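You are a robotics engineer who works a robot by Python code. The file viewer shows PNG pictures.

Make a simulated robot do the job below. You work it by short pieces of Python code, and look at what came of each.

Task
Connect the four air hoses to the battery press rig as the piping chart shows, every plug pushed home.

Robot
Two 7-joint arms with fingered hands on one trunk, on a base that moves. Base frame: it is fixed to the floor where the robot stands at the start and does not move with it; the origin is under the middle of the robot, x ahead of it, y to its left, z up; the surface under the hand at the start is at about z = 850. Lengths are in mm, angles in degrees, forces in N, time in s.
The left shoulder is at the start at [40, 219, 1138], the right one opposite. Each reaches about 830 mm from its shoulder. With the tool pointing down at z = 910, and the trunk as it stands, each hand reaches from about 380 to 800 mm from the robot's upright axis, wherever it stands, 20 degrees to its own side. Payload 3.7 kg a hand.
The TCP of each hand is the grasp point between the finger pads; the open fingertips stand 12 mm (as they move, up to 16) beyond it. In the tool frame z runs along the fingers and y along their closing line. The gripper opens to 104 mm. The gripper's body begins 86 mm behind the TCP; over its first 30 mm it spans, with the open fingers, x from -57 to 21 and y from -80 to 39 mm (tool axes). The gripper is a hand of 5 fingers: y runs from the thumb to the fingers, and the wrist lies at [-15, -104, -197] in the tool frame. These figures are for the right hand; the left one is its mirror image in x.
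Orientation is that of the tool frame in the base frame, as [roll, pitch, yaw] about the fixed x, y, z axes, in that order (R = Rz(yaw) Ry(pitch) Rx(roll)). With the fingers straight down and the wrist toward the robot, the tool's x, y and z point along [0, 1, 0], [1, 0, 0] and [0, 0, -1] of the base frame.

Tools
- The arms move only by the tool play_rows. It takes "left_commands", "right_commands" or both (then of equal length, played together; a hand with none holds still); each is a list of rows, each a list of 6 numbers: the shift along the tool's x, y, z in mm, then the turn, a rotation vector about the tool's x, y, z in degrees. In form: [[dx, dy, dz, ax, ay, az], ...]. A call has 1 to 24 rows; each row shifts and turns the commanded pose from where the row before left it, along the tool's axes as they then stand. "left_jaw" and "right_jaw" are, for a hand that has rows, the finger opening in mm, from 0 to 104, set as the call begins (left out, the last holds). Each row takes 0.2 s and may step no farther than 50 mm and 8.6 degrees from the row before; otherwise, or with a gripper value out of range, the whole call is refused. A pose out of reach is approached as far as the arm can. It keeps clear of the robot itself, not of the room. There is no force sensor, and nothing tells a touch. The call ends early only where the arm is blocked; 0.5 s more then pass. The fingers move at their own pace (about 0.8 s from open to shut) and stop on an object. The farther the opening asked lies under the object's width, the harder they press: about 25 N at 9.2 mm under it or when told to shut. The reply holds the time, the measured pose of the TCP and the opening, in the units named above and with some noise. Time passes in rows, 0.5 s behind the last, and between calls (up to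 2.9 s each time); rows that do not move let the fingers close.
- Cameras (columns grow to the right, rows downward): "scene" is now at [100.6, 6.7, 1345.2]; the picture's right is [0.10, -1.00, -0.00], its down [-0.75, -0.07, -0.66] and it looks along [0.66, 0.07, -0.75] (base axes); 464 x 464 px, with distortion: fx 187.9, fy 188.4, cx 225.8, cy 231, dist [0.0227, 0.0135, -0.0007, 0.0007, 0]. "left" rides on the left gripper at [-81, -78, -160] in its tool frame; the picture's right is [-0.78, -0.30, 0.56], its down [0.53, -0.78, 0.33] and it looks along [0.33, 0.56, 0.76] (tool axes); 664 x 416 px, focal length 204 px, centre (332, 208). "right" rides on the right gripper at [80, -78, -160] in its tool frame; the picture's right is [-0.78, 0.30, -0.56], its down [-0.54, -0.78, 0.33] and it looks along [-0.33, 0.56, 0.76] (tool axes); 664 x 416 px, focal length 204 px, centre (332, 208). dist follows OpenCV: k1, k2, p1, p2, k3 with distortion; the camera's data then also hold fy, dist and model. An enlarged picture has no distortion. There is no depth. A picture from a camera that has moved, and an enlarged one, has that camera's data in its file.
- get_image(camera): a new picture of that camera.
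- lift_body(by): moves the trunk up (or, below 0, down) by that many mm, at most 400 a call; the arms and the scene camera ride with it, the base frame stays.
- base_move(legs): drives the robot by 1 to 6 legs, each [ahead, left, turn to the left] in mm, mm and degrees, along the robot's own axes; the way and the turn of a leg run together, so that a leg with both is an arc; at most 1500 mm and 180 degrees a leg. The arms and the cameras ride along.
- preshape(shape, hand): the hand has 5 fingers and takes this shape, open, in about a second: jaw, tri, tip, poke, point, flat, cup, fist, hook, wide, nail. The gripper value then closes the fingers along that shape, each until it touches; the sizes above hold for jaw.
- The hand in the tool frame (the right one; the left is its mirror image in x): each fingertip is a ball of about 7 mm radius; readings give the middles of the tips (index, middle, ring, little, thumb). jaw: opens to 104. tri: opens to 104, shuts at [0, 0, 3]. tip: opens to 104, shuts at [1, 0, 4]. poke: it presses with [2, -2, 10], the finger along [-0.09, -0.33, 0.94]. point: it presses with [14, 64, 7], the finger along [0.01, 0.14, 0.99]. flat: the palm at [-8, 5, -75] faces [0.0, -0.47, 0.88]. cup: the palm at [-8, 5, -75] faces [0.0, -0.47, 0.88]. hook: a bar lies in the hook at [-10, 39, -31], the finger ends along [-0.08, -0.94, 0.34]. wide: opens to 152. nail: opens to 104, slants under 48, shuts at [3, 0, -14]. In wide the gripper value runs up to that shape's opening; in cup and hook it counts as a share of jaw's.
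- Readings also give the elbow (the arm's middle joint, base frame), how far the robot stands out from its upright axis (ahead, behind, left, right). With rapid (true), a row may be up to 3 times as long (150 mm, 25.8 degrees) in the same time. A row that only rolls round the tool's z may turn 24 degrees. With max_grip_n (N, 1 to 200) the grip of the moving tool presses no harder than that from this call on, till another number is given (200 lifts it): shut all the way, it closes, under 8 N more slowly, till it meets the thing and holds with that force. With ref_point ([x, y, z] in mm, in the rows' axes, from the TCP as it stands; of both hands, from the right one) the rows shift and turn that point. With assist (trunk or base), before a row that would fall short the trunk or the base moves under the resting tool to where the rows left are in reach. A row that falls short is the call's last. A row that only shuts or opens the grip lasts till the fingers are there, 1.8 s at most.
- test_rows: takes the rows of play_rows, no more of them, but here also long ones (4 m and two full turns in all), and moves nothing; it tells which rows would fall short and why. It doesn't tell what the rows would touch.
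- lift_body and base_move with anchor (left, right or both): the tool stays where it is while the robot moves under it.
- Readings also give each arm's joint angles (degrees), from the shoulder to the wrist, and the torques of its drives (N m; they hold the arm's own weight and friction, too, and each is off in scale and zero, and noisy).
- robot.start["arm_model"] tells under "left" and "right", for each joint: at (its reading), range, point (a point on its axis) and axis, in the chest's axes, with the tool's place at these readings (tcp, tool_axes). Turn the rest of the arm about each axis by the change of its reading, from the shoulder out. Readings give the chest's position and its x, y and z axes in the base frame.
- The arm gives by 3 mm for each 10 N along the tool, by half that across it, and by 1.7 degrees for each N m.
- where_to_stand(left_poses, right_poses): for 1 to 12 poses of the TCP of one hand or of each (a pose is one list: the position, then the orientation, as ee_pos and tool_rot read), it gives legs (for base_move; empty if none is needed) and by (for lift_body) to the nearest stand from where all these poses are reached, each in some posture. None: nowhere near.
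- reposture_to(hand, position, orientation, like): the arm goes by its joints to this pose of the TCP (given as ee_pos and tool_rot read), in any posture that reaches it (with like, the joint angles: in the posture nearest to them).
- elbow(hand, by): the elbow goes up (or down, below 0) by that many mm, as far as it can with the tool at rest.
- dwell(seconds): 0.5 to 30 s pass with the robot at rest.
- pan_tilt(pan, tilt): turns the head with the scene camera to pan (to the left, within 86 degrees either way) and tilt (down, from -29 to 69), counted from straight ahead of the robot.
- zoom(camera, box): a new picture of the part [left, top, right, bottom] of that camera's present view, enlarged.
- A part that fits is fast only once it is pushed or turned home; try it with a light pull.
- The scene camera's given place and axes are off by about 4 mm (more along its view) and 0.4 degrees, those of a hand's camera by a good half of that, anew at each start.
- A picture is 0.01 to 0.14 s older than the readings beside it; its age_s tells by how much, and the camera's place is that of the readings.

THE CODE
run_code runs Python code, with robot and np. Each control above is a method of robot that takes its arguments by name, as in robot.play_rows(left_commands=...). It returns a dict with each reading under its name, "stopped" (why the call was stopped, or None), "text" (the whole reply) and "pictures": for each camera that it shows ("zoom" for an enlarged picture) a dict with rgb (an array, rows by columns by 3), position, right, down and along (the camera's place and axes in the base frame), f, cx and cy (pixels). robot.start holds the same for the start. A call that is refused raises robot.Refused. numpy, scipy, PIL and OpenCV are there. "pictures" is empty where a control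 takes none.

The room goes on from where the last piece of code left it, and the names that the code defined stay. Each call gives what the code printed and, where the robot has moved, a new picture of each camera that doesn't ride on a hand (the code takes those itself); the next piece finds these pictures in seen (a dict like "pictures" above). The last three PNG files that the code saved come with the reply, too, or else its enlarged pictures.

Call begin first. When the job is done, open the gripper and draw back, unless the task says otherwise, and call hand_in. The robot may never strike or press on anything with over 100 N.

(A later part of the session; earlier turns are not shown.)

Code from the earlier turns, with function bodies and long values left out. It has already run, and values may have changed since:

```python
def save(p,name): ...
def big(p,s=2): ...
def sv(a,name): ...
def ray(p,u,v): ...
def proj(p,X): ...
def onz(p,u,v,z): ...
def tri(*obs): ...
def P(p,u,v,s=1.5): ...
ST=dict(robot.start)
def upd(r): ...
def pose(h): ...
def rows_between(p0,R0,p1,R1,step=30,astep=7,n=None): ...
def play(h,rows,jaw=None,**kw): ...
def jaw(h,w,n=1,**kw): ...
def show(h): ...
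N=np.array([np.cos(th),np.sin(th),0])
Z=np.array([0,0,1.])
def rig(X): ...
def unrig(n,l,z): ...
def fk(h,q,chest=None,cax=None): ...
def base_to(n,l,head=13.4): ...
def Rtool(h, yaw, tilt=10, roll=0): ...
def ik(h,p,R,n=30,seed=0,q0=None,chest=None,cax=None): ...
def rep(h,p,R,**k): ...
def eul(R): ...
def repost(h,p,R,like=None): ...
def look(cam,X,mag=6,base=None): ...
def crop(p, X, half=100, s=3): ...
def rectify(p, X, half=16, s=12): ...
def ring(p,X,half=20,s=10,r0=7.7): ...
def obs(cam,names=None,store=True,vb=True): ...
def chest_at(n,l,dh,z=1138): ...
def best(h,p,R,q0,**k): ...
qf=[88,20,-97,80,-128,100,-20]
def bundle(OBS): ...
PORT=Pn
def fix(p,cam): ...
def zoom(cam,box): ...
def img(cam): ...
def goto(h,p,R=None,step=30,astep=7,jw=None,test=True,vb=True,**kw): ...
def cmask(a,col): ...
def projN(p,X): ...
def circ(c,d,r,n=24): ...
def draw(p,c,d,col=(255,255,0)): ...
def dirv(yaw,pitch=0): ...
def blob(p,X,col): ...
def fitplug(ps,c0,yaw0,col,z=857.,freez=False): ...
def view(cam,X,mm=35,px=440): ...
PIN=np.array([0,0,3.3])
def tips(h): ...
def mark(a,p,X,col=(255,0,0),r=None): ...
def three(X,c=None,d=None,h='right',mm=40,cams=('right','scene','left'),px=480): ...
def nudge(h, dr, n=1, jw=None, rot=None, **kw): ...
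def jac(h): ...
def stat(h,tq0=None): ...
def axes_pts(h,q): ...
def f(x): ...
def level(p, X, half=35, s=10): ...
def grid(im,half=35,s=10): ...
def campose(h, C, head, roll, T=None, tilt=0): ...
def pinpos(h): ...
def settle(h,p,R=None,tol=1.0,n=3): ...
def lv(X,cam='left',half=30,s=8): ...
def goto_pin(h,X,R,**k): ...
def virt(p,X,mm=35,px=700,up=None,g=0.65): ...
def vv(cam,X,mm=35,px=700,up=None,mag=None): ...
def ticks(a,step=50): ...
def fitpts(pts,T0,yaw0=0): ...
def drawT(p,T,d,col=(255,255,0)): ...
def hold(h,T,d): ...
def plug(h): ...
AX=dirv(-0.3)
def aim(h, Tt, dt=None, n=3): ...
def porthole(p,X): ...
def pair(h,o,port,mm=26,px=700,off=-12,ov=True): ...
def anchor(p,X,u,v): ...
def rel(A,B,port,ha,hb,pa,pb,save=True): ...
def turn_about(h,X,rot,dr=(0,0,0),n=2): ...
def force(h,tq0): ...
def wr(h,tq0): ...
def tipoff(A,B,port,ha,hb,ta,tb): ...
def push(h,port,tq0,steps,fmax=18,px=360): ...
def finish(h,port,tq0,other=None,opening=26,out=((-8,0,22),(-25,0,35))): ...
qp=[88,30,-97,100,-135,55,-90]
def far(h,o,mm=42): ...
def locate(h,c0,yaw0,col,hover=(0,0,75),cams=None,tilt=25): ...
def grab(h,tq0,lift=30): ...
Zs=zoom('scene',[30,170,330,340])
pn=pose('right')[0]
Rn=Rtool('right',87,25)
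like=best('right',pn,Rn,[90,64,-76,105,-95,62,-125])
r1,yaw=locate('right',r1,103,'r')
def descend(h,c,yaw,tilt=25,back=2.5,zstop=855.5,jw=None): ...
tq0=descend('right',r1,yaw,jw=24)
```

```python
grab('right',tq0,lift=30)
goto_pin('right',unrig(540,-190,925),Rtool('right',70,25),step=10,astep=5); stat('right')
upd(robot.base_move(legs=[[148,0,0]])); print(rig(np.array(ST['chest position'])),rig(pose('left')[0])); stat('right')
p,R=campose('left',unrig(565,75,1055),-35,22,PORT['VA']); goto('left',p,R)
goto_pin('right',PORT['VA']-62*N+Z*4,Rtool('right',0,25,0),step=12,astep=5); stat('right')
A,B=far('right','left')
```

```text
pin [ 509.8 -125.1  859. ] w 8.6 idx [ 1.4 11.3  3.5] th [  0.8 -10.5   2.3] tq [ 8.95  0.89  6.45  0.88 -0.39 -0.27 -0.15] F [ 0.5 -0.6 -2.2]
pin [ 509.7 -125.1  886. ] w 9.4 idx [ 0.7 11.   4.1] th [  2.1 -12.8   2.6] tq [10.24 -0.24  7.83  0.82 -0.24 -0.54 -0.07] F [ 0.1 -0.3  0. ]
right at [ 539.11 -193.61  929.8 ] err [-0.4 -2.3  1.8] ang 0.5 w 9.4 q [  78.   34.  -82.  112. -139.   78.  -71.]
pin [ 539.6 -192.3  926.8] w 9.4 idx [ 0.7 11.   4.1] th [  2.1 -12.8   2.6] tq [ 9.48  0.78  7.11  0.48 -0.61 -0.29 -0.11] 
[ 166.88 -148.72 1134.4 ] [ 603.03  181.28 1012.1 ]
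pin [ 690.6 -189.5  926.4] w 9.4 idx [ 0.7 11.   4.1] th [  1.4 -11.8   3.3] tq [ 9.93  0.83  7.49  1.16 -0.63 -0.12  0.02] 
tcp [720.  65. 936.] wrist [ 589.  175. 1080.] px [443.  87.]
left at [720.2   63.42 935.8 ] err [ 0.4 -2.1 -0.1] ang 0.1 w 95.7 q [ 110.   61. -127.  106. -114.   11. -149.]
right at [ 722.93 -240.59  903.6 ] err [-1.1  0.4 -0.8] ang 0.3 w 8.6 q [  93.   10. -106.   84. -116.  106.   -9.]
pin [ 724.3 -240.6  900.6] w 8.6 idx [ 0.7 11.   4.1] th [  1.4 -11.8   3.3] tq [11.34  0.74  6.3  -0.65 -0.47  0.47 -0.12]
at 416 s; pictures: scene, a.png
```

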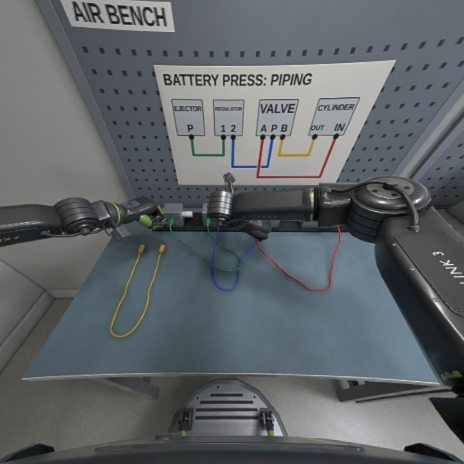

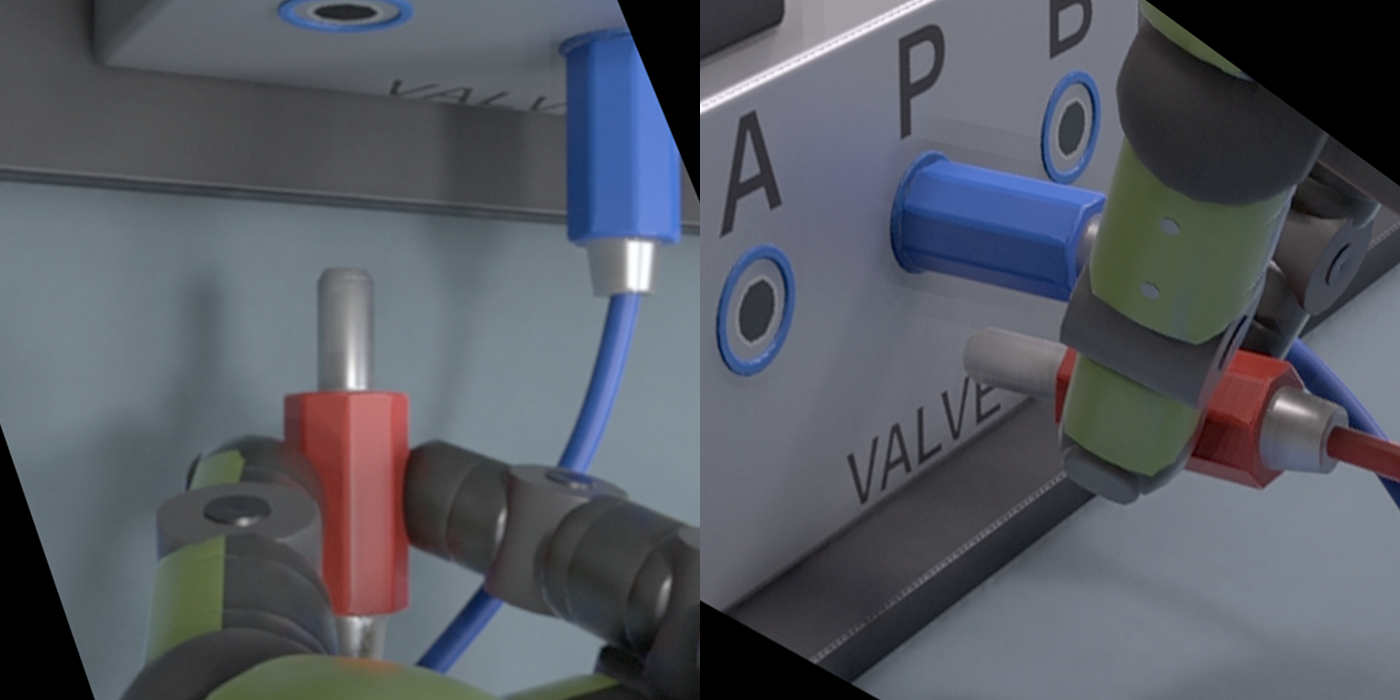

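```python
e,T,d=rel(A,B,'VA',(346,12),(56,309),[(0,345,272),(15,347,398),(41,349,611)],[(0,277,351),(41,575,424),(48,627,439)],save=False)
hold('right',T,d)
aim('right',PORT['VA']-AX*5,AX); tq0=stat('right')
A,B=pair('right','left','VA',mm=26,off=-14,ov=False)
```

```text
tip [ 754.8 -240.6  898.6] yaw -0.2 pitch 0.5 res [ 0.3 -0.1 -0.1 -0.5 -0.5 -0.  -0.2  0.1  0.3  0.   0.6 -0.2]
to hole [32.6 -0.3 -1.2]
in hand (array([26.89,  0.16, 17.89]), array([0.91, 0.01, 0.41]))
tip now [ 784.2 -242.4  898.1] dir [ 1.   -0.01  0.01]
pin [ 753.7 -242.   900.1] w 8.5 idx [ 0.7 11.   4.1] th [  1.4 -11.8   3.3] tq [11.51  0.35  5.37 -0.77 -0.5   0.42  0.02] 
right pred tip [371. 206.] port [350. 163.] | left pred tip [242. 305.] port [196. 310.] |
at 417 s; pictures: scene, a.png
```

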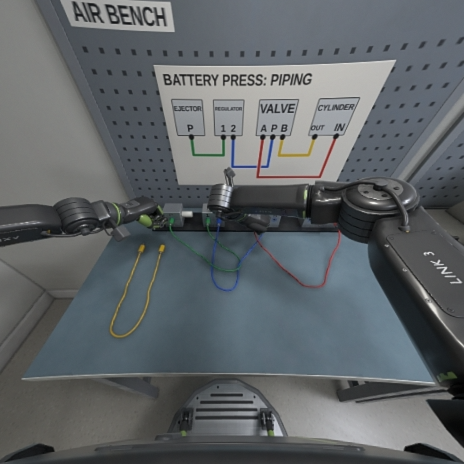

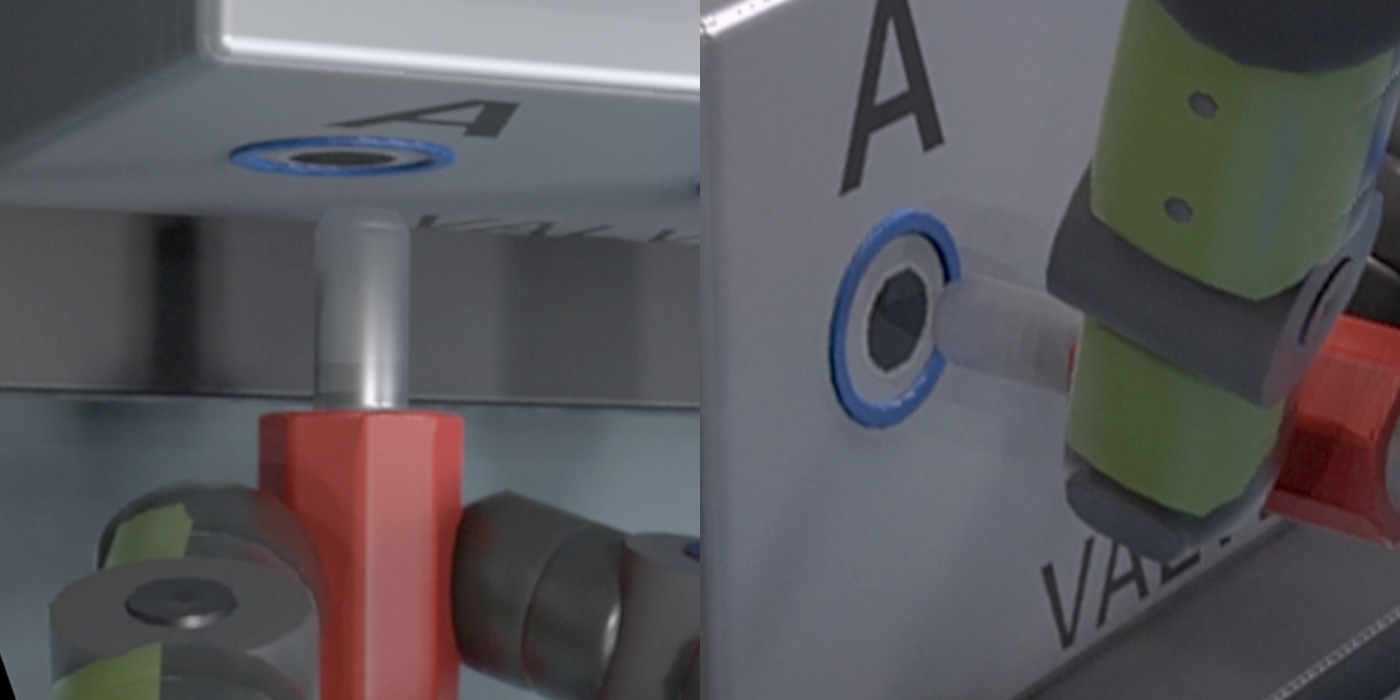

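```python
e=tipoff(A,B,'VA',(343,159),(198,320),(363,213),(251,319))
nudge('right',(e[0]-1.8,e[1]*0.8,e[2]*0.8)); stat('right',tq0)
A,B=pair('right','left','VA',mm=20,off=-10,ov=False,px=560)
```

```text
to hole [ 4.   1.3 -0.5] res [0.06 0.06]
pin [ 753.6 -241.1  900.2] w 8.5 idx [ 0.7 11.   4.1] th [  1.4 -11.8   3.3] tq [11.37 -0.49  5.49 -1.26 -0.46  0.42 -0.08] F [-0.2  0.2  0. ]
right pred tip [291. 186.] port [280. 141.] | left pred tip [207. 247.] port [165. 250.] |
at 418 s; pictures: scene, a.png
```

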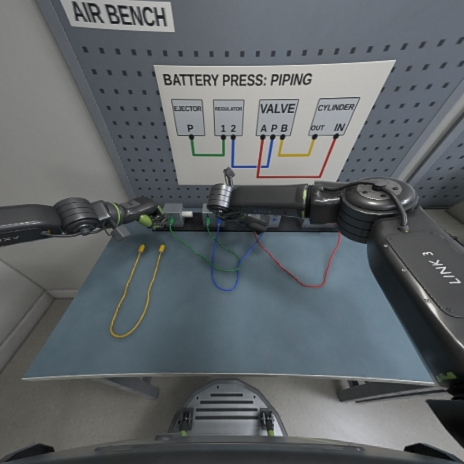

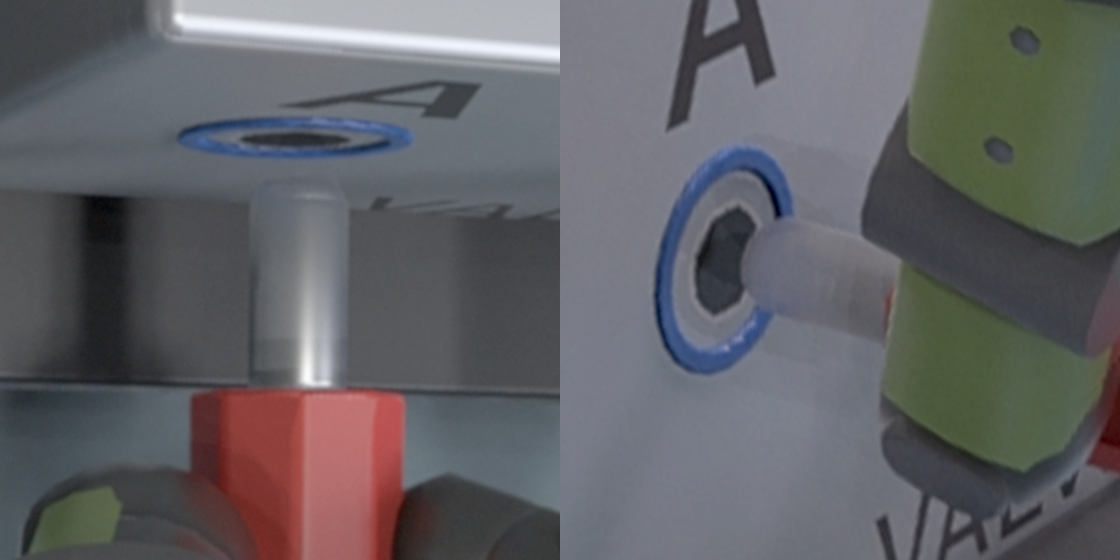

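```python
e=tipoff(A,B,'VA',(295,140),(166,261),(300,182),(201,261))
nudge('right',(e[0]+3,e[1],e[2]),n=2); stat('right',tq0)
A,B=pair('right','left','VA',mm=20,off=-10,ov=False,px=480)
```

```text
to hole [ 3.1  0.1 -0.7] res [0.04 0.04]
pin [ 759.7 -241.   899.2] w 8.5 idx [ 0.7 11.   4.1] th [  1.3 -12.7   2.7] tq [11.68  0.36  5.25 -1.88 -0.76  0.3  -0.03] F [ 2.  -0.5 -0.6]
right pred tip [242.  88.] port [240. 121.] | left pred tip [117. 209.] port [142. 214.] |
at 418 s; pictures: scene, a.png
```

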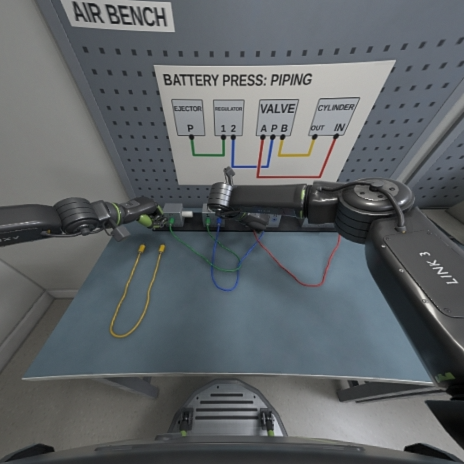

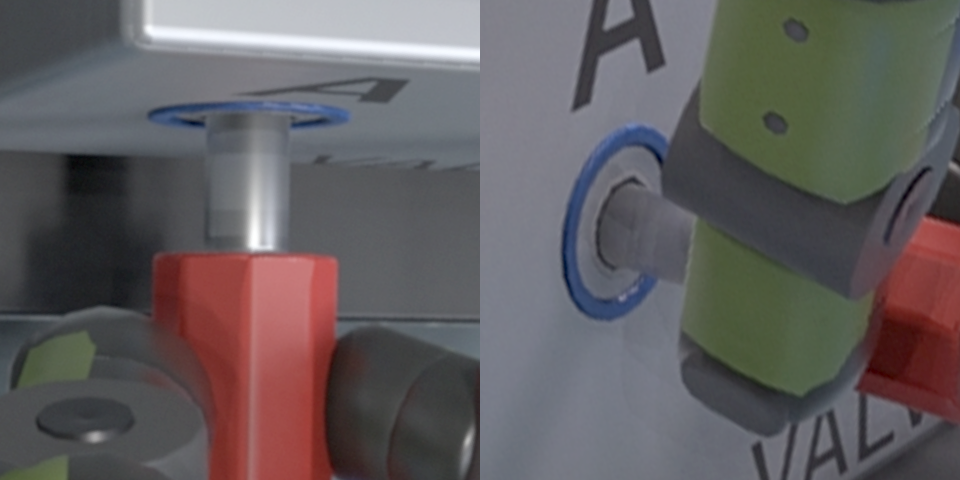

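```python
push('right','VA',tq0,[5,5,(4,0.7,0),(4,0.5,0),3])
```

```text
pin [ 763.4 -241.4  899. ] F [ 4.6 -0.7 -1.2] w 8.8
pin [ 767.5 -242.   899.6] F [ 6.4 -0.9 -1.8] w 7.5
pin [ 770.4 -240.9  899.4] F [10.6  0.1 -2.5] w 7.5
pin [ 774.2 -241.   900.3] F [11.4  1.6 -1.6] w 7.5
pin [ 776.3 -239.7  900.5] F [13.5  2.5 -1.3] w 7.6
at 422 s; pictures: scene, a.png
```

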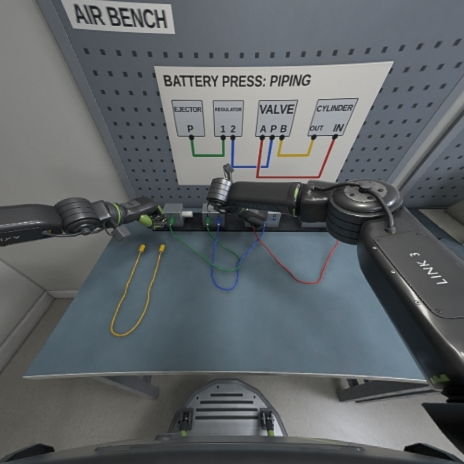

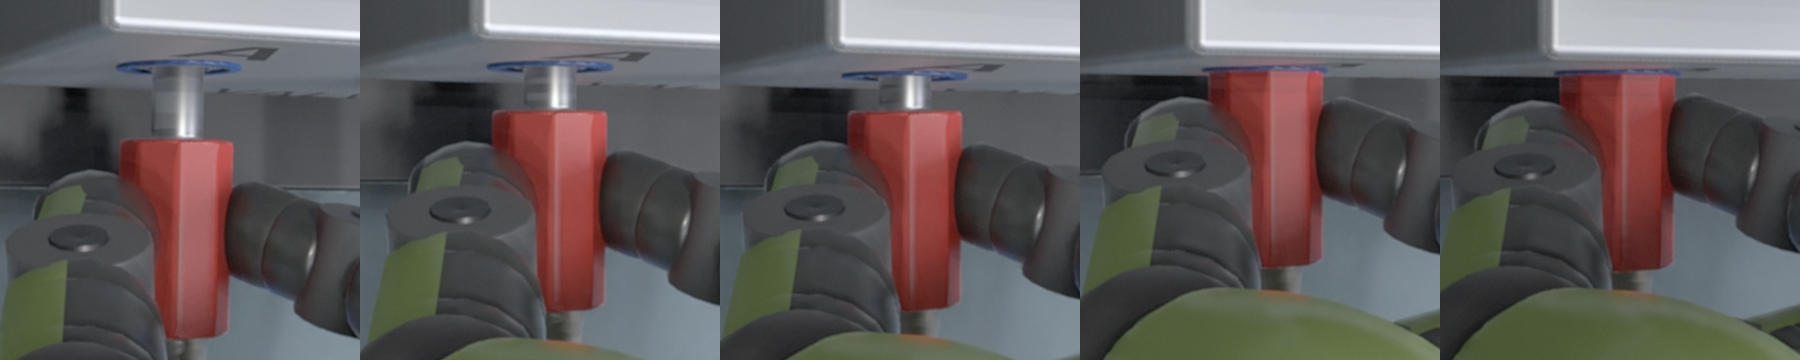

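```python
finish('right','VA',tq0,'left',opening=20,out=((-5,0,22),(-25,0,40)))
goto_pin('right',unrig(680,-400,1000),Rtool('right',50,25),step=25)
goto_pin('right',unrig(660,-560,1040),Rtool('right',85,20),step=25)
goto_pin('left',unrig(660,230,1000),Rtool('left',-90,15),step=25)
Zs=zoom('scene',[60,190,400,400]); sv(big(Zs,2),'b.png')
```

```text
pull [-6.8  1.5  0.8] pin [ 774.8 -239.4  901. ]
released [ 0.1 -0.1 -0.1]
right at [ 680.21 -399.62 1003.4 ] err [1.1 1.5 0.4] ang 0.3 w 22.9 q [ 118.   62. -114.  121. -121.   70.  -65.]
right at [ 657.45 -562.47 1041.9 ] err [-2.5 -1.4 -1.2] ang 0.5 w 22.9 q [ 120.   83. -107.   96.  -80.   61. -156.]
left at [ 662.26  233.99 1003.3 ] err [2.3 3.1 0.1] ang 0.4 w 95.7 q [ 125.   79. -119.  100.  -83.   54. -156.]
at 434 s; pictures: scene, a.png, b.png
```

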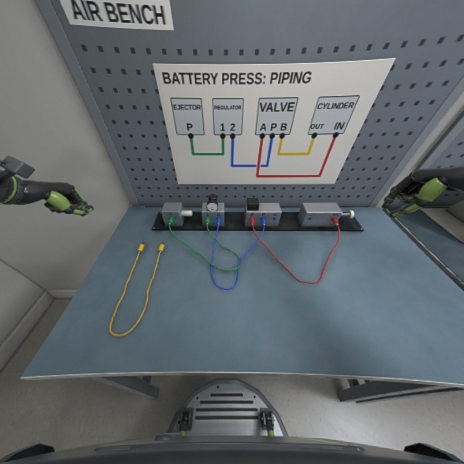

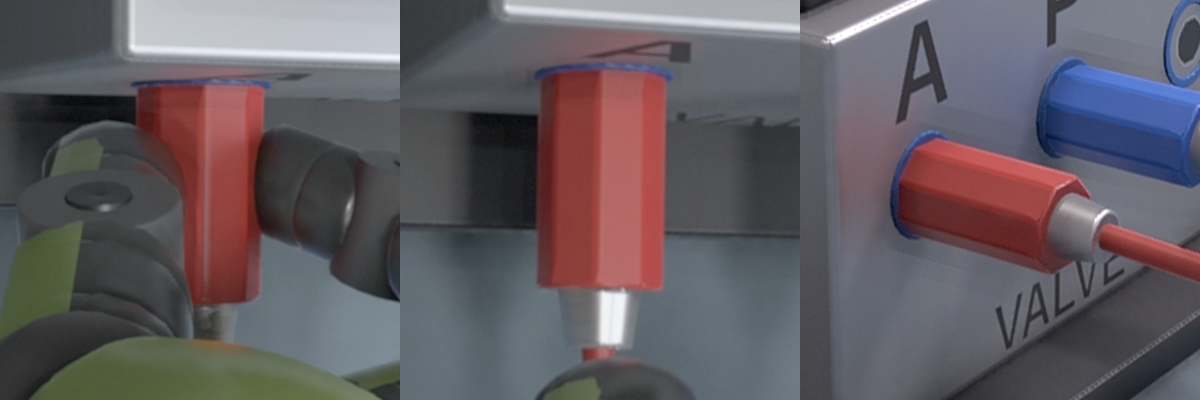

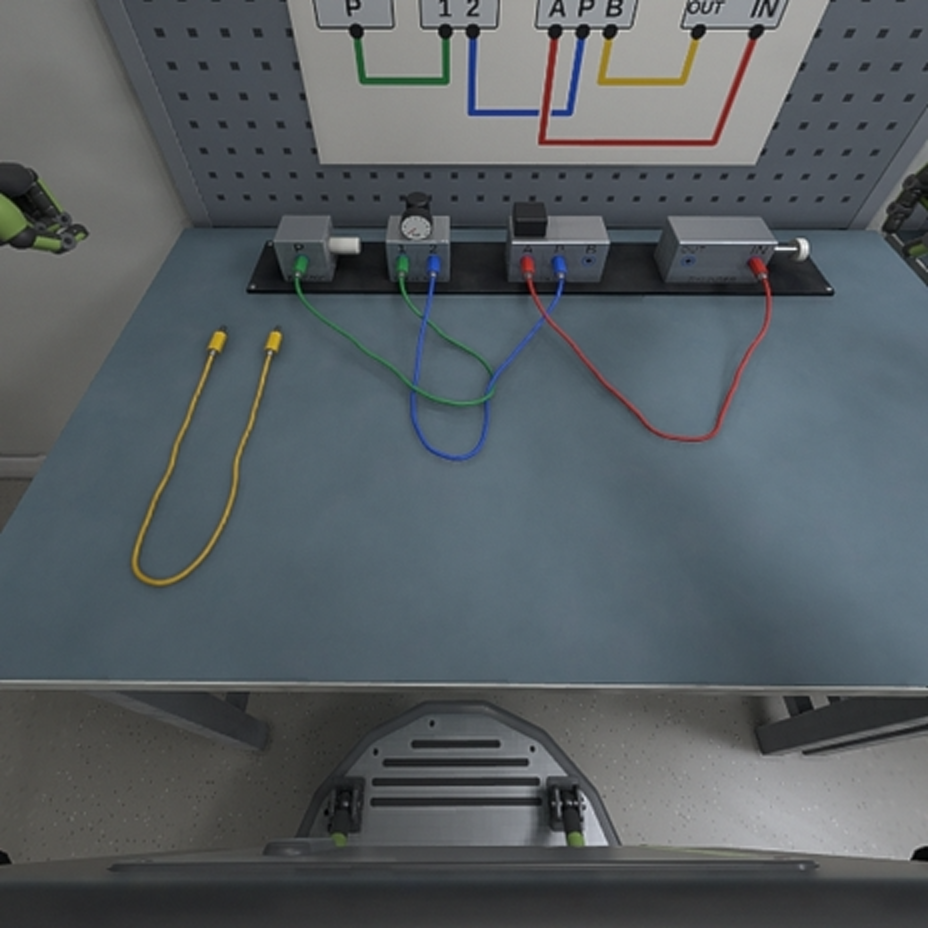

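```python
y1=unrig(683,139,857); y2=unrig(683,71,857)
for b in [(167,-149,0,1136),(100,-149,0,1136),(60,-149,0,1136),(60,-200,0,1136),(60,-149,-20,1136),(20,-149,-20,1136),(0,-100,-20,1136)]:
    k=chest_at(*b); print(b,[best('left',X,Rtool('left',0,25),qf,**k) for X in (y2,y1)],best('left',y2+Z*220,Rtool('left',-50,25),qp,**k))
```

```text
(167, -149, 0, 1136) [([100, 28, -123, 104, -118, 93, -1], 21), ([97, 41, -119, 107, -127, 93, -10], 21)] ([112, 56, -95, 117, -114, 83, -70], 27)
(100, -149, 0, 1136) [([95, 24, -119, 86, -119, 90, -13], 25), ([94, 35, -116, 89, -126, 88, -19], 26)] ([109, 49, -95, 101, -115, 77, -77], 37)
(60, -149, 0, 1136) [([92, 21, -116, 74, -120, 87, -21], 27), ([92, 30, -114, 78, -125, 85, -26], 30)] ([108, 44, -95, 91, -114, 74, -81], 41)
(60, -200, 0, 1136) [([92, 28, -114, 77, -124, 86, -24], 29), ([90, 37, -111, 78, -128, 82, -30], 32)] ([106, 50, -93, 90, -114, 72, -88], 42)
(60, -149, -20, 1136) [([94, 53, -115, 97, -125, 95, -12], 20), ([88, 64, -108, 99, -132, 93, -20], 22)] ([105, 75, -86, 109, -119, 86, -81], 28)
(20, -149, -20, 1136) [([92, 49, -113, 86, -125, 91, -18], 23), ([88, 59, -108, 88, -131, 89, -25], 26)] ([106, 71, -88, 99, -119, 82, -84], 33)
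(0, -100, -20, 1136) [([92, 39, -115, 77, -121, 91, -18], 24), ([90, 50, -111, 81, -126, 89, -23], 26)] ([108, 62, -94, 94, -119, 81, -80], 33)
at 434 s; pictures: none, as the robot has not moved
```

```python
upd(robot.preshape(shape='tip',hand='left')); jaw('left',28,n=4)
upd(robot.preshape(shape='fist',hand='right'))
goto_pin('left',unrig(660,120,950),Rtool('left',-40,25),step=25)
goto_pin('left',unrig(645,71,930),Rtool('left',0,25),step=25)
A=view('left',y2); c,y=fitplug([A],y2,0,'y'); A1=view('left',y1); c1,yy1=fitplug([A1],y1,0,'y')
sv(np.hstack([draw(A,c,dirv(y),(255,0,0)),draw(A1,c1,dirv(yy1),(255,0,0))]),'a.png')
```

```text
left at [659.68 119.17 950.8 ] err [ 0.7 -1.7 -2.2] ang 0.2 w 27.1 q [ 111.   62. -118.  126. -133.   75.  -49.]
left at [641.89  73.44 932.  ] err [-1.7  2.4 -1. ] ang 0.2 w 27.1 q [ 106.   35. -115.  117. -113.  104.   -2.]
plug ['left'] [681.37  71.   857.  ] yaw 0.1 rms 0.16 bias [-0.22]
plug ['left'] [681.38 138.63 857.  ] yaw -0.5 rms 0.15 bias [-0.2]
at 443 s; pictures: scene, a.png
```

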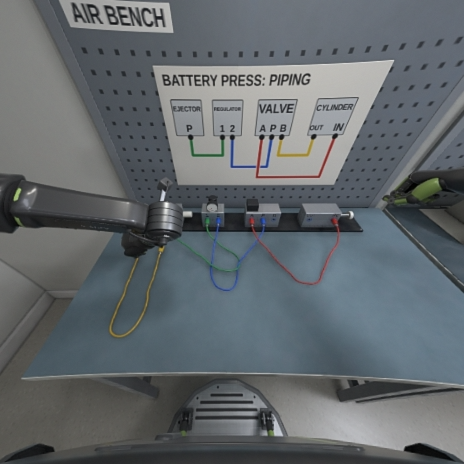

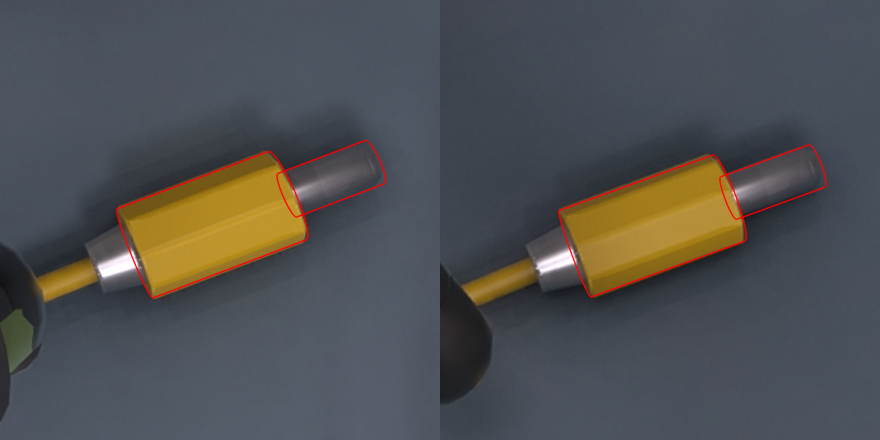

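```python
y2=unrig(681.6,71,857)
tq0=descend('left',y2,0)
ps=three(y2,y2,dirv(0),h='left',cams=('left','scene'),px=420)
```

```text
left at [675.79  68.55 889.8 ] err [-1.9 -2.4 -0.2] ang 0.2 w 27.1 q [ 100.   31. -117.  107. -117.   99.   -4.]
left at [680.3   72.83 874.7 ] err [2.6 1.8 0.7] ang 0.2 w 27.1 q [  99.   31. -118.  106. -119.   97.   -4.]
pin [678.6  70.6 869.6] w 27.1 idx [ 0.1 21.3  4.1] th [ -0.4 -22.4   3.2] tq [13.22 -0.42  4.06 -2.13 -0.61  0.48  0.09] 
pin [679.   70.1 858.9] w 29.6 idx [ 0.1 21.3  4.1] th [ -0.4 -22.4   3.2] tq [12.14 -0.03  3.05 -2.38 -0.52  0.23  0.01] F [ 1.5  0.7 -3.5]
wr 0.28 steps 5
at 450 s; pictures: scene, a.png
```

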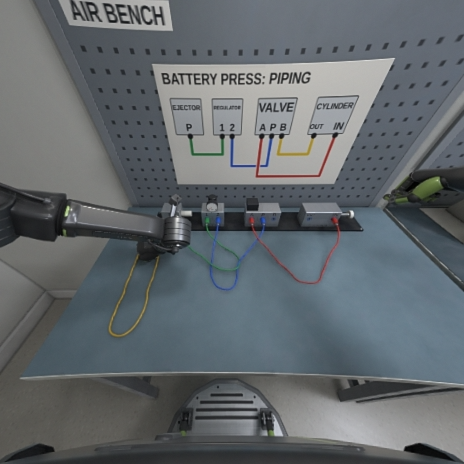

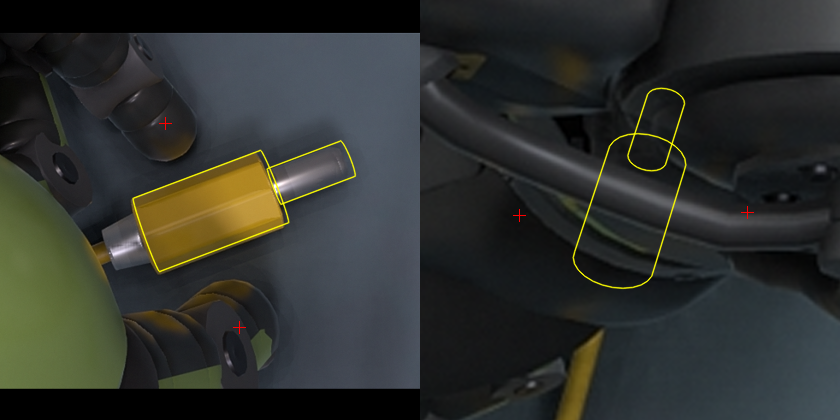

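```python
grab('left',tq0,lift=30)
a=vv('left',pinpos('left'),35,400,up=N)['rgb']
goto('right',unrig(600,-520,1050))
goto_pin('left',unrig(670,50,980),Rtool('left',-30,25),step=12,astep=5); stat('left')
goto_pin('left',unrig(660,-30,1090),Rtool('left',-60,25),step=12,astep=5); stat('left')
b=vv('left',pinpos('left'),35,400,up=dirv(-60))['rgb']
sv(np.hstack([a,b]),'a.png')
```

```text
pin [678.3  69.7 859.6] w 6.6 idx [-0.9  9.3  4.2] th [ -0.8 -12.6   2.8] tq [12.26  0.11  2.9  -1.44 -0.12  0.48 -0.04] F [-1.7  0.5 -1.7]
pin [680.   72.1 888.1] w 6.6 idx [-2.  10.4  3.8] th [  0.3 -14.6   3.4] tq [13.97 -0.55  3.81 -1.69 -0.62  0.65  0.04] F [-1.1 -0.2  1.7]
right at [ 600.63 -519.64 1048.7 ] err [ 0.6  0.4 -1.3] ang 0.1 w 95.9 q [ 123.   90. -104.  113.  -86.   66. -144.]
left at [667.49  48.84 981.3 ] err [-1.3 -1.9 -1.7] ang 0.5 w 8.0 q [ 115.   43. -115.  122. -120.   88.  -31.]
pin [668.7  48.2 978.3] w 8.0 idx [-2.  10.4  3.8] th [ -1.1 -13.6   2.6] tq [11.58 -1.76  4.43 -3.06 -0.88  0.13  0.04] 
left at [ 659.2   -27.83 1091.  ] err [-0.1  1.  -2. ] ang 0.5 w 8.1 q [ 125.   44. -106.  119. -106.   74.  -64.]
pin [ 659.9  -29.  1088. ] w 8.1 idx [-0.6 10.9  3.7] th [ -1.6 -14.6   3. ] tq [10.96 -2.53  4.52 -4.17 -0.8  -0.43  0.04]
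at 461 s; pictures: scene, a.png
```

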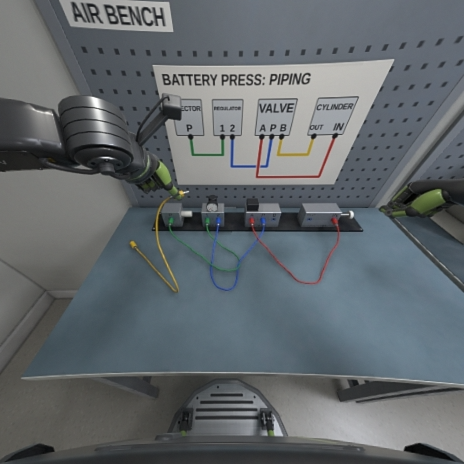

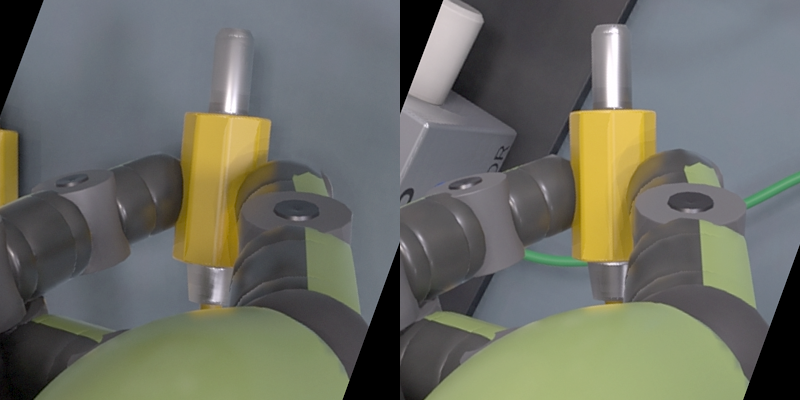

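```python
upd(robot.base_move(legs=[[-3,-250,0]])); print(rig(np.array(ST['chest position'])),rig(pose('right')[0])); stat('left')
a=zoom('scene',[0,130,330,360])
goto_pin('left',unrig(680,-300,990),Rtool('left',-35,25),step=12,astep=5); stat('left')
goto_pin('left',PORT['VB']-64*N+Z*6,Rtool('left',0,25),step=10,astep=5); stat('left')
p,R=campose('right',unrig(565,-640,1045),35,24,PORT['VB']); goto('right',p,R,step=25)
sv(big(a,1.5),'b.png')
A,B=far('left','right')
```

```text
[ 164.53 -407.11 1136.1 ] [ 596.86 -774.92 1048.2 ]
pin [ 656.8 -282.1 1088.6] w 8.5 idx [-2.2  9.4  4.7] th [ -0.8 -14.9   3.4] tq [10.87 -1.19  4.66 -4.02 -0.87 -0.29  0.06] 
left at [ 680.99 -299.26  992.4 ] err [ 2.1 -0.1 -0.6] ang 0.1 w 8.4 q [ 115.   27. -113.  114. -115.   87.  -29.]
pin [ 682.1 -300.1  989.4] w 8.4 idx [-2.2  9.4  4.7] th [ -4.  -13.7   3.2] tq [13.33 -0.84  4.28 -3.07 -0.81  0.25  0.05] 
left at [ 721.28 -321.3   905.9 ] err [-0.3 -0.1 -0.5] ang 0.3 w 8.3 q [ 100.    6. -114.   82. -108.  100.   -7.]
pin [ 722.7 -321.3  902.9] w 8.3 idx [-2.2  9.4  4.7] th [ -1.9 -13.1   2.5] tq [15.93  0.93  3.95 -2.24 -0.68  0.39  0.13] 
tcp [ 723. -627.  931.] wrist [ 588. -740. 1068.] px [218.  87.]
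right at [ 723.32 -625.15  928.2 ] err [ 0.8  2.2 -2.4] ang 0.4 w 95.9 q [ 100.   64. -115.  105. -110.   13. -158.]
at 472 s; pictures: scene, b.png, a.png
```

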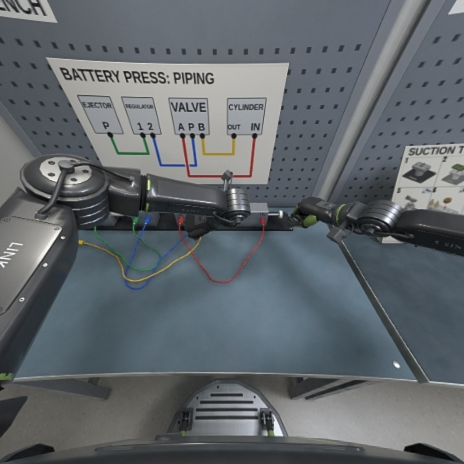

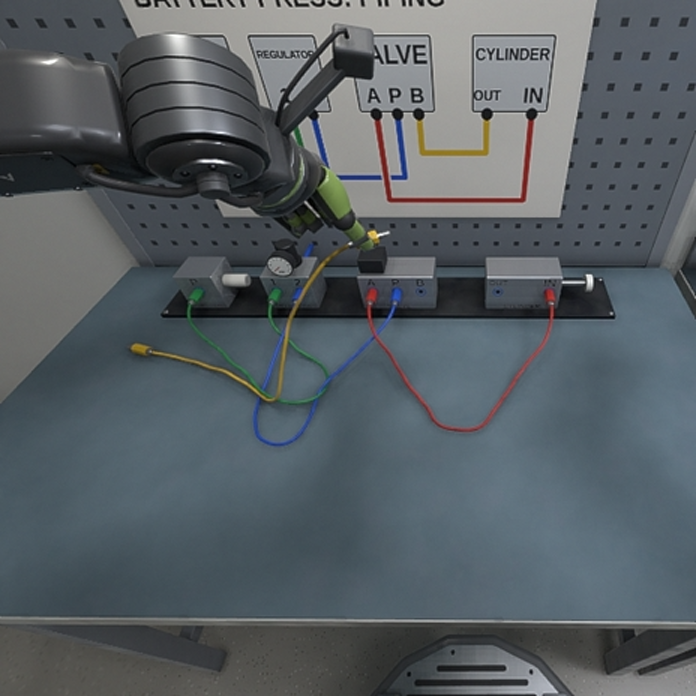

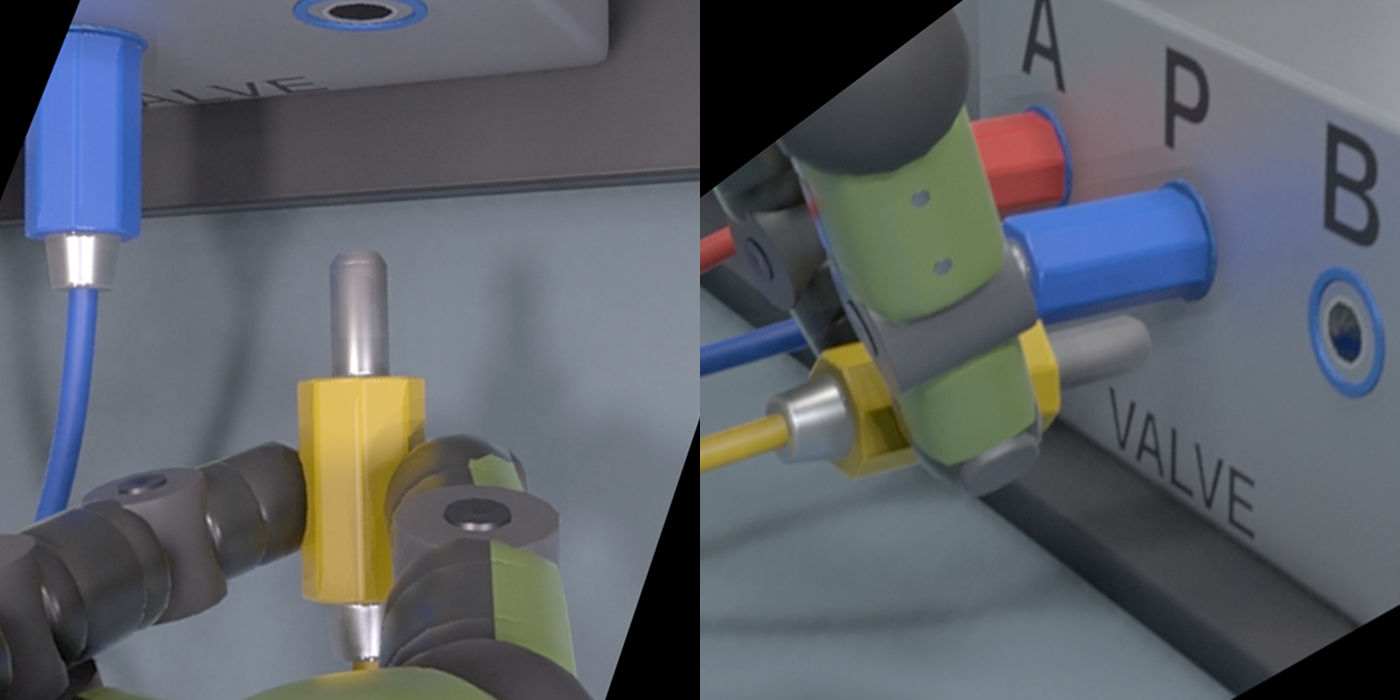

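```python
e,T,d=rel(A,B,'VB',(360,11),(646,331),[(0,358,256),(15,361,383),(41,364,600)],[(0,438,339),(41,141,414),(48,90,428)],save=False)
hold('left',T,d)
aim('left',PORT['VB']-AX*5.5,AX); tq0=stat('left')
A,B=pair('left','right','VB',mm=26,off=-14,ov=False)
```

```text
tip [ 755.5 -322.8  902.6] yaw 1.8 pitch 1.6 res [-0.2 -0.2  0.  -0.5  0.7 -0.3  0.   0.1 -0.4 -0.1 -0.8 -0.2]
to hole [31.5  1.7 -5.2]
in hand (array([-29.35,  -1.8 ,  17.2 ]), array([-0.92,  0.03,  0.4 ]))
tip now [ 780.5 -321.1  899.5] dir [ 1.   -0.01  0.  ]
pin [ 748.1 -318.2  900.5] w 8.3 idx [-2.2  9.4  4.7] th [ -1.9 -13.1   2.5] tq [16.45  1.21  3.63 -2.64 -0.76  0.35  0.08] 
left pred tip [339. 246.] port [350. 164.] | right pred tip [434. 305.] port [506. 314.] |
at 473 s; pictures: scene, a.png
```

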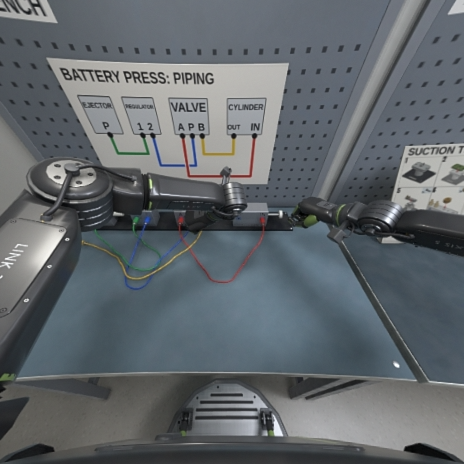

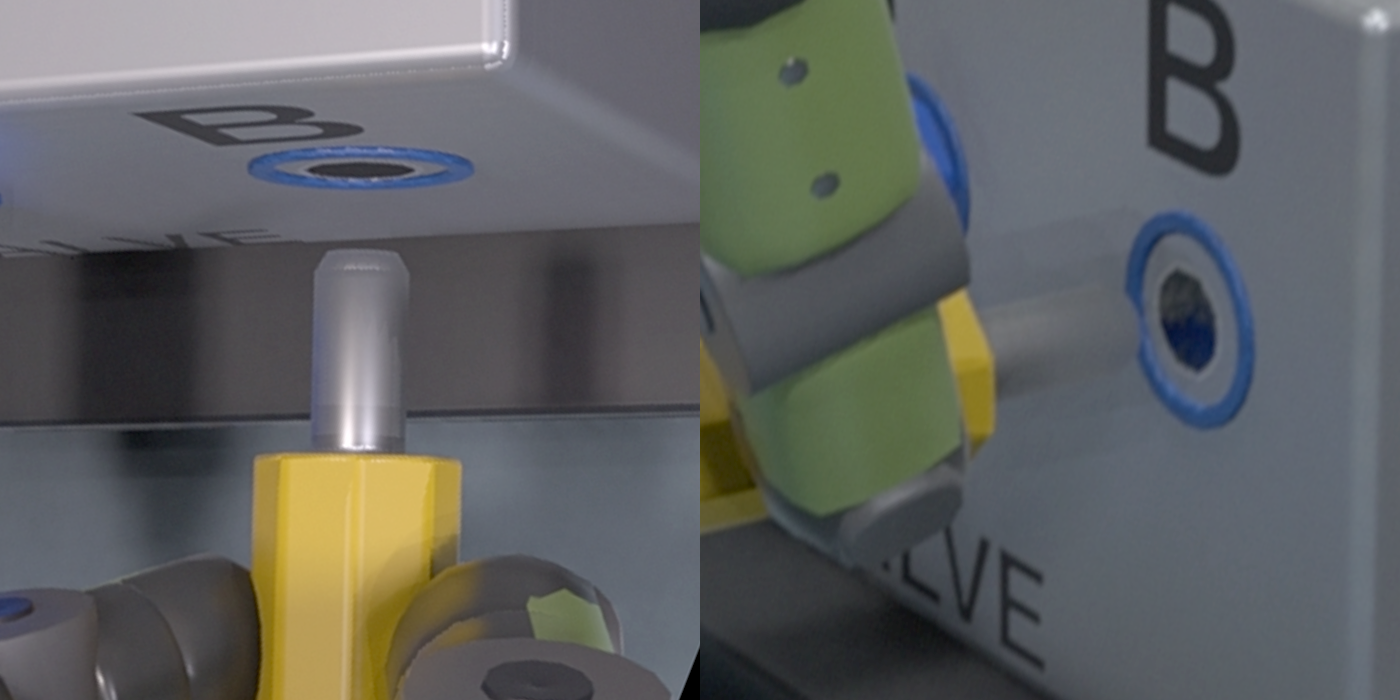

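```python
e=tipoff(A,B,'VB',(361,170),(488,321),(362,255),(422,325))
nudge('left',(e[0]-2.2,e[1]*0.8,e[2]*0.8),n=2); stat('left',tq0)
A,B=pair('left','right','VB',mm=20,off=-10,ov=False,px=560)
```

```text
to hole [ 6.5  0.6 -1.2] res [0.09 0.09]
pin [ 751.2 -317.8  899.2] w 8.3 idx [-2.2  9.4  4.7] th [ -1.9 -13.1   2.5] tq [16.5   0.83  3.44 -3.28 -0.53  0.52  0.07] F [-0.9  0.4  0.1]
left pred tip [272. 188.] port [280. 141.] | right pred tip [354. 251.] port [396. 253.] |
at 475 s; pictures: scene, a.png
```

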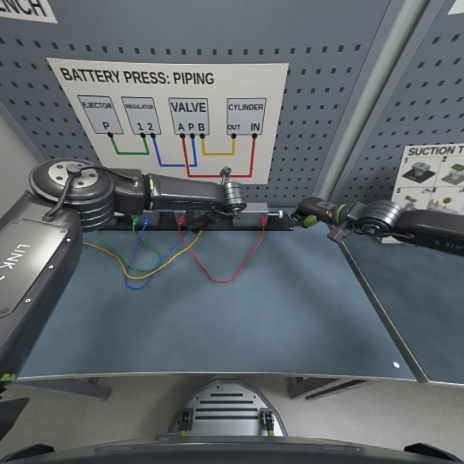

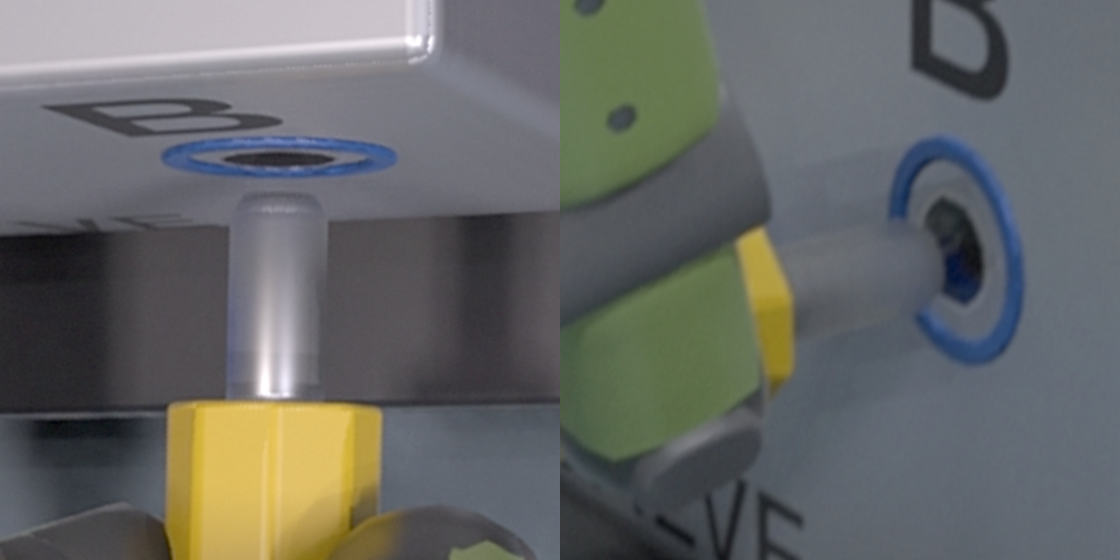

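```python
e=tipoff(A,B,'VB',(280,159),(394,250),(279,197),(364,263))
nudge('left',(e[0]+3,e[1],e[2]),n=2); stat('left',tq0)
A,B=pair('left','right','VB',mm=20,off=-10,ov=False,px=480)
```

```text
to hole [ 2.6 -0.2  0.5] res [0.1 0.1]
pin [ 756.7 -317.8  900. ] w 8.3 idx [-2.2  9.4  4.7] th [ -1.9 -13.1   2.5] tq [15.86  0.33  3.83 -2.64 -0.93  0.24  0.05] F [ 0.7 -0.5 -0.2]
left pred tip [229.  94.] port [240. 121.] | right pred tip [356. 193.] port [339. 217.] |
at 476 s; pictures: scene, a.png
```

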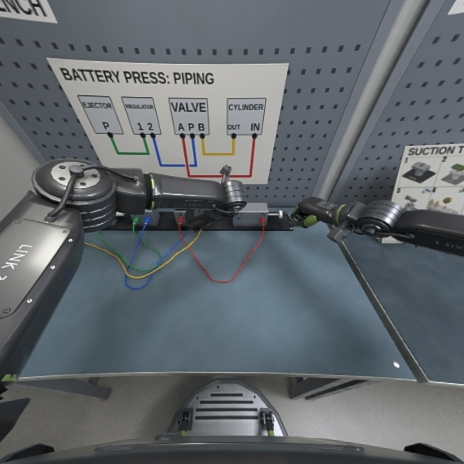

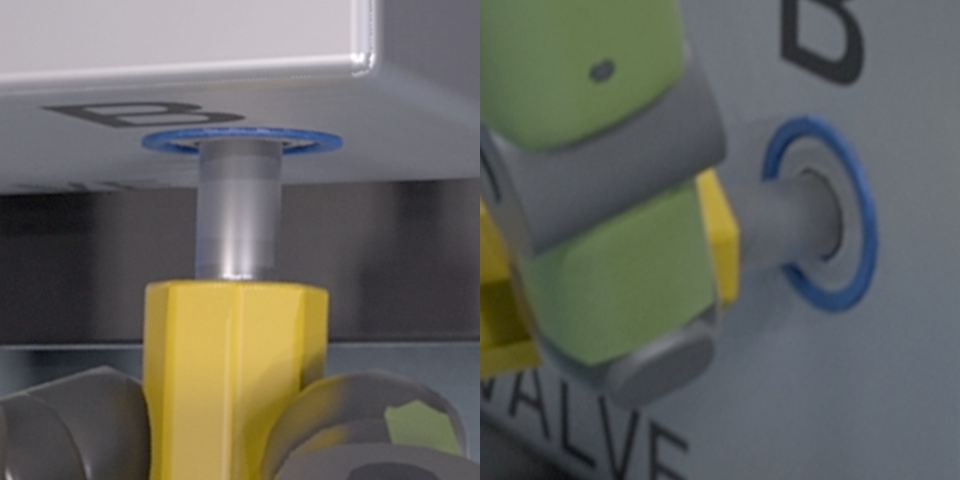

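```python
push('left','VB',tq0,[(5,-0.4,0),(5,-0.4,0),(4,-0.7,0),(4,-0.5,0),3])
```

```text
pin [ 762.1 -316.1  900.5] F [ 4.8 -3.9 -1.3] w 8.3
pin [ 765.7 -319.   900.1] F [ 4.2  0.1 -2.5] w 6.3
pin [ 768.2 -318.9  901.8] F [ 7.3 -0.3 -4.2] w 6.8
pin [ 770.5 -319.8  902.4] F [14.2 -2.3 -5. ] w 6.6
pin [ 772.4 -319.8  902.9] F [16.3 -2.4 -4.9] w 6.5
at 479 s; pictures: scene, a.png
```

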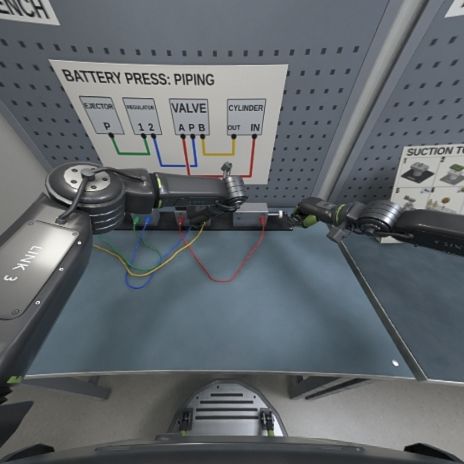

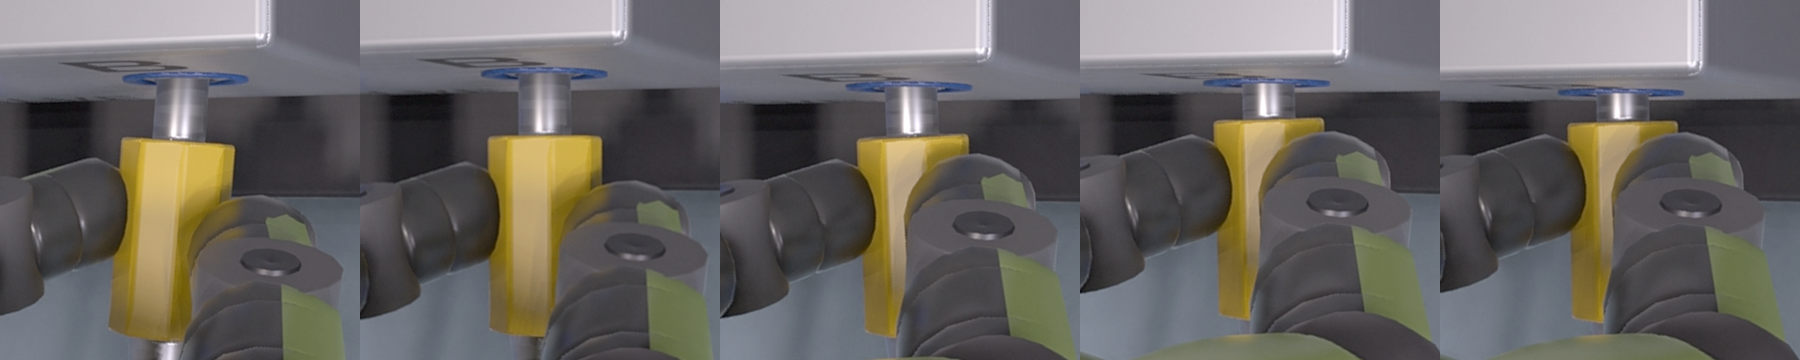

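```python
ims=[]
nudge('left',(-12,0,0),n=3); stat('left',tq0)
jaw('left',21,n=2); stat('left',tq0); ims.append(vv('left',PORT['VB']-N*16,26,400,up=N)['rgb'])
tgt=PORT['VB']+unrig(-21.5,1.0,1.0); e=rig(tgt-pinpos('left')); print(e)
nudge('left',e,n=2); tq0=stat('left')
ims.append(vv('left',PORT['VB']-N*16,26,400,up=N)['rgb']); ims.append(vv('right',PORT['VB']-N*16,30,400)['rgb'])
sv(np.hstack(ims),'a.png')
```

```text
pin [ 769.8 -319.4  903.2] w 6.6 idx [-0.5  8.2  2.8] th [ -2.9 -11.1   2. ] tq [13.55 -0.09  2.71 -1.6   0.49  0.54 -0.1 ] F [-4.3 -0.1 -3.5]
pin [ 767.4 -321.2  899.9] w 22.3 idx [ 0.  17.7  3.7] th [ -0.8 -19.2   3.1] tq [16.93  1.08  3.09 -3.47 -0.7   0.44  0.04] F [0.  0.5 0.1]
[-1.95  1.07 -1.44]
pin [ 764.8 -319.9  899. ] w 22.3 idx [ 0.  17.7  3.7] th [ -0.8 -19.2   3.1] tq [16.88  0.35  3.6  -3.16 -0.61  0.51  0.06]
at 482 s; pictures: scene, a.png
```

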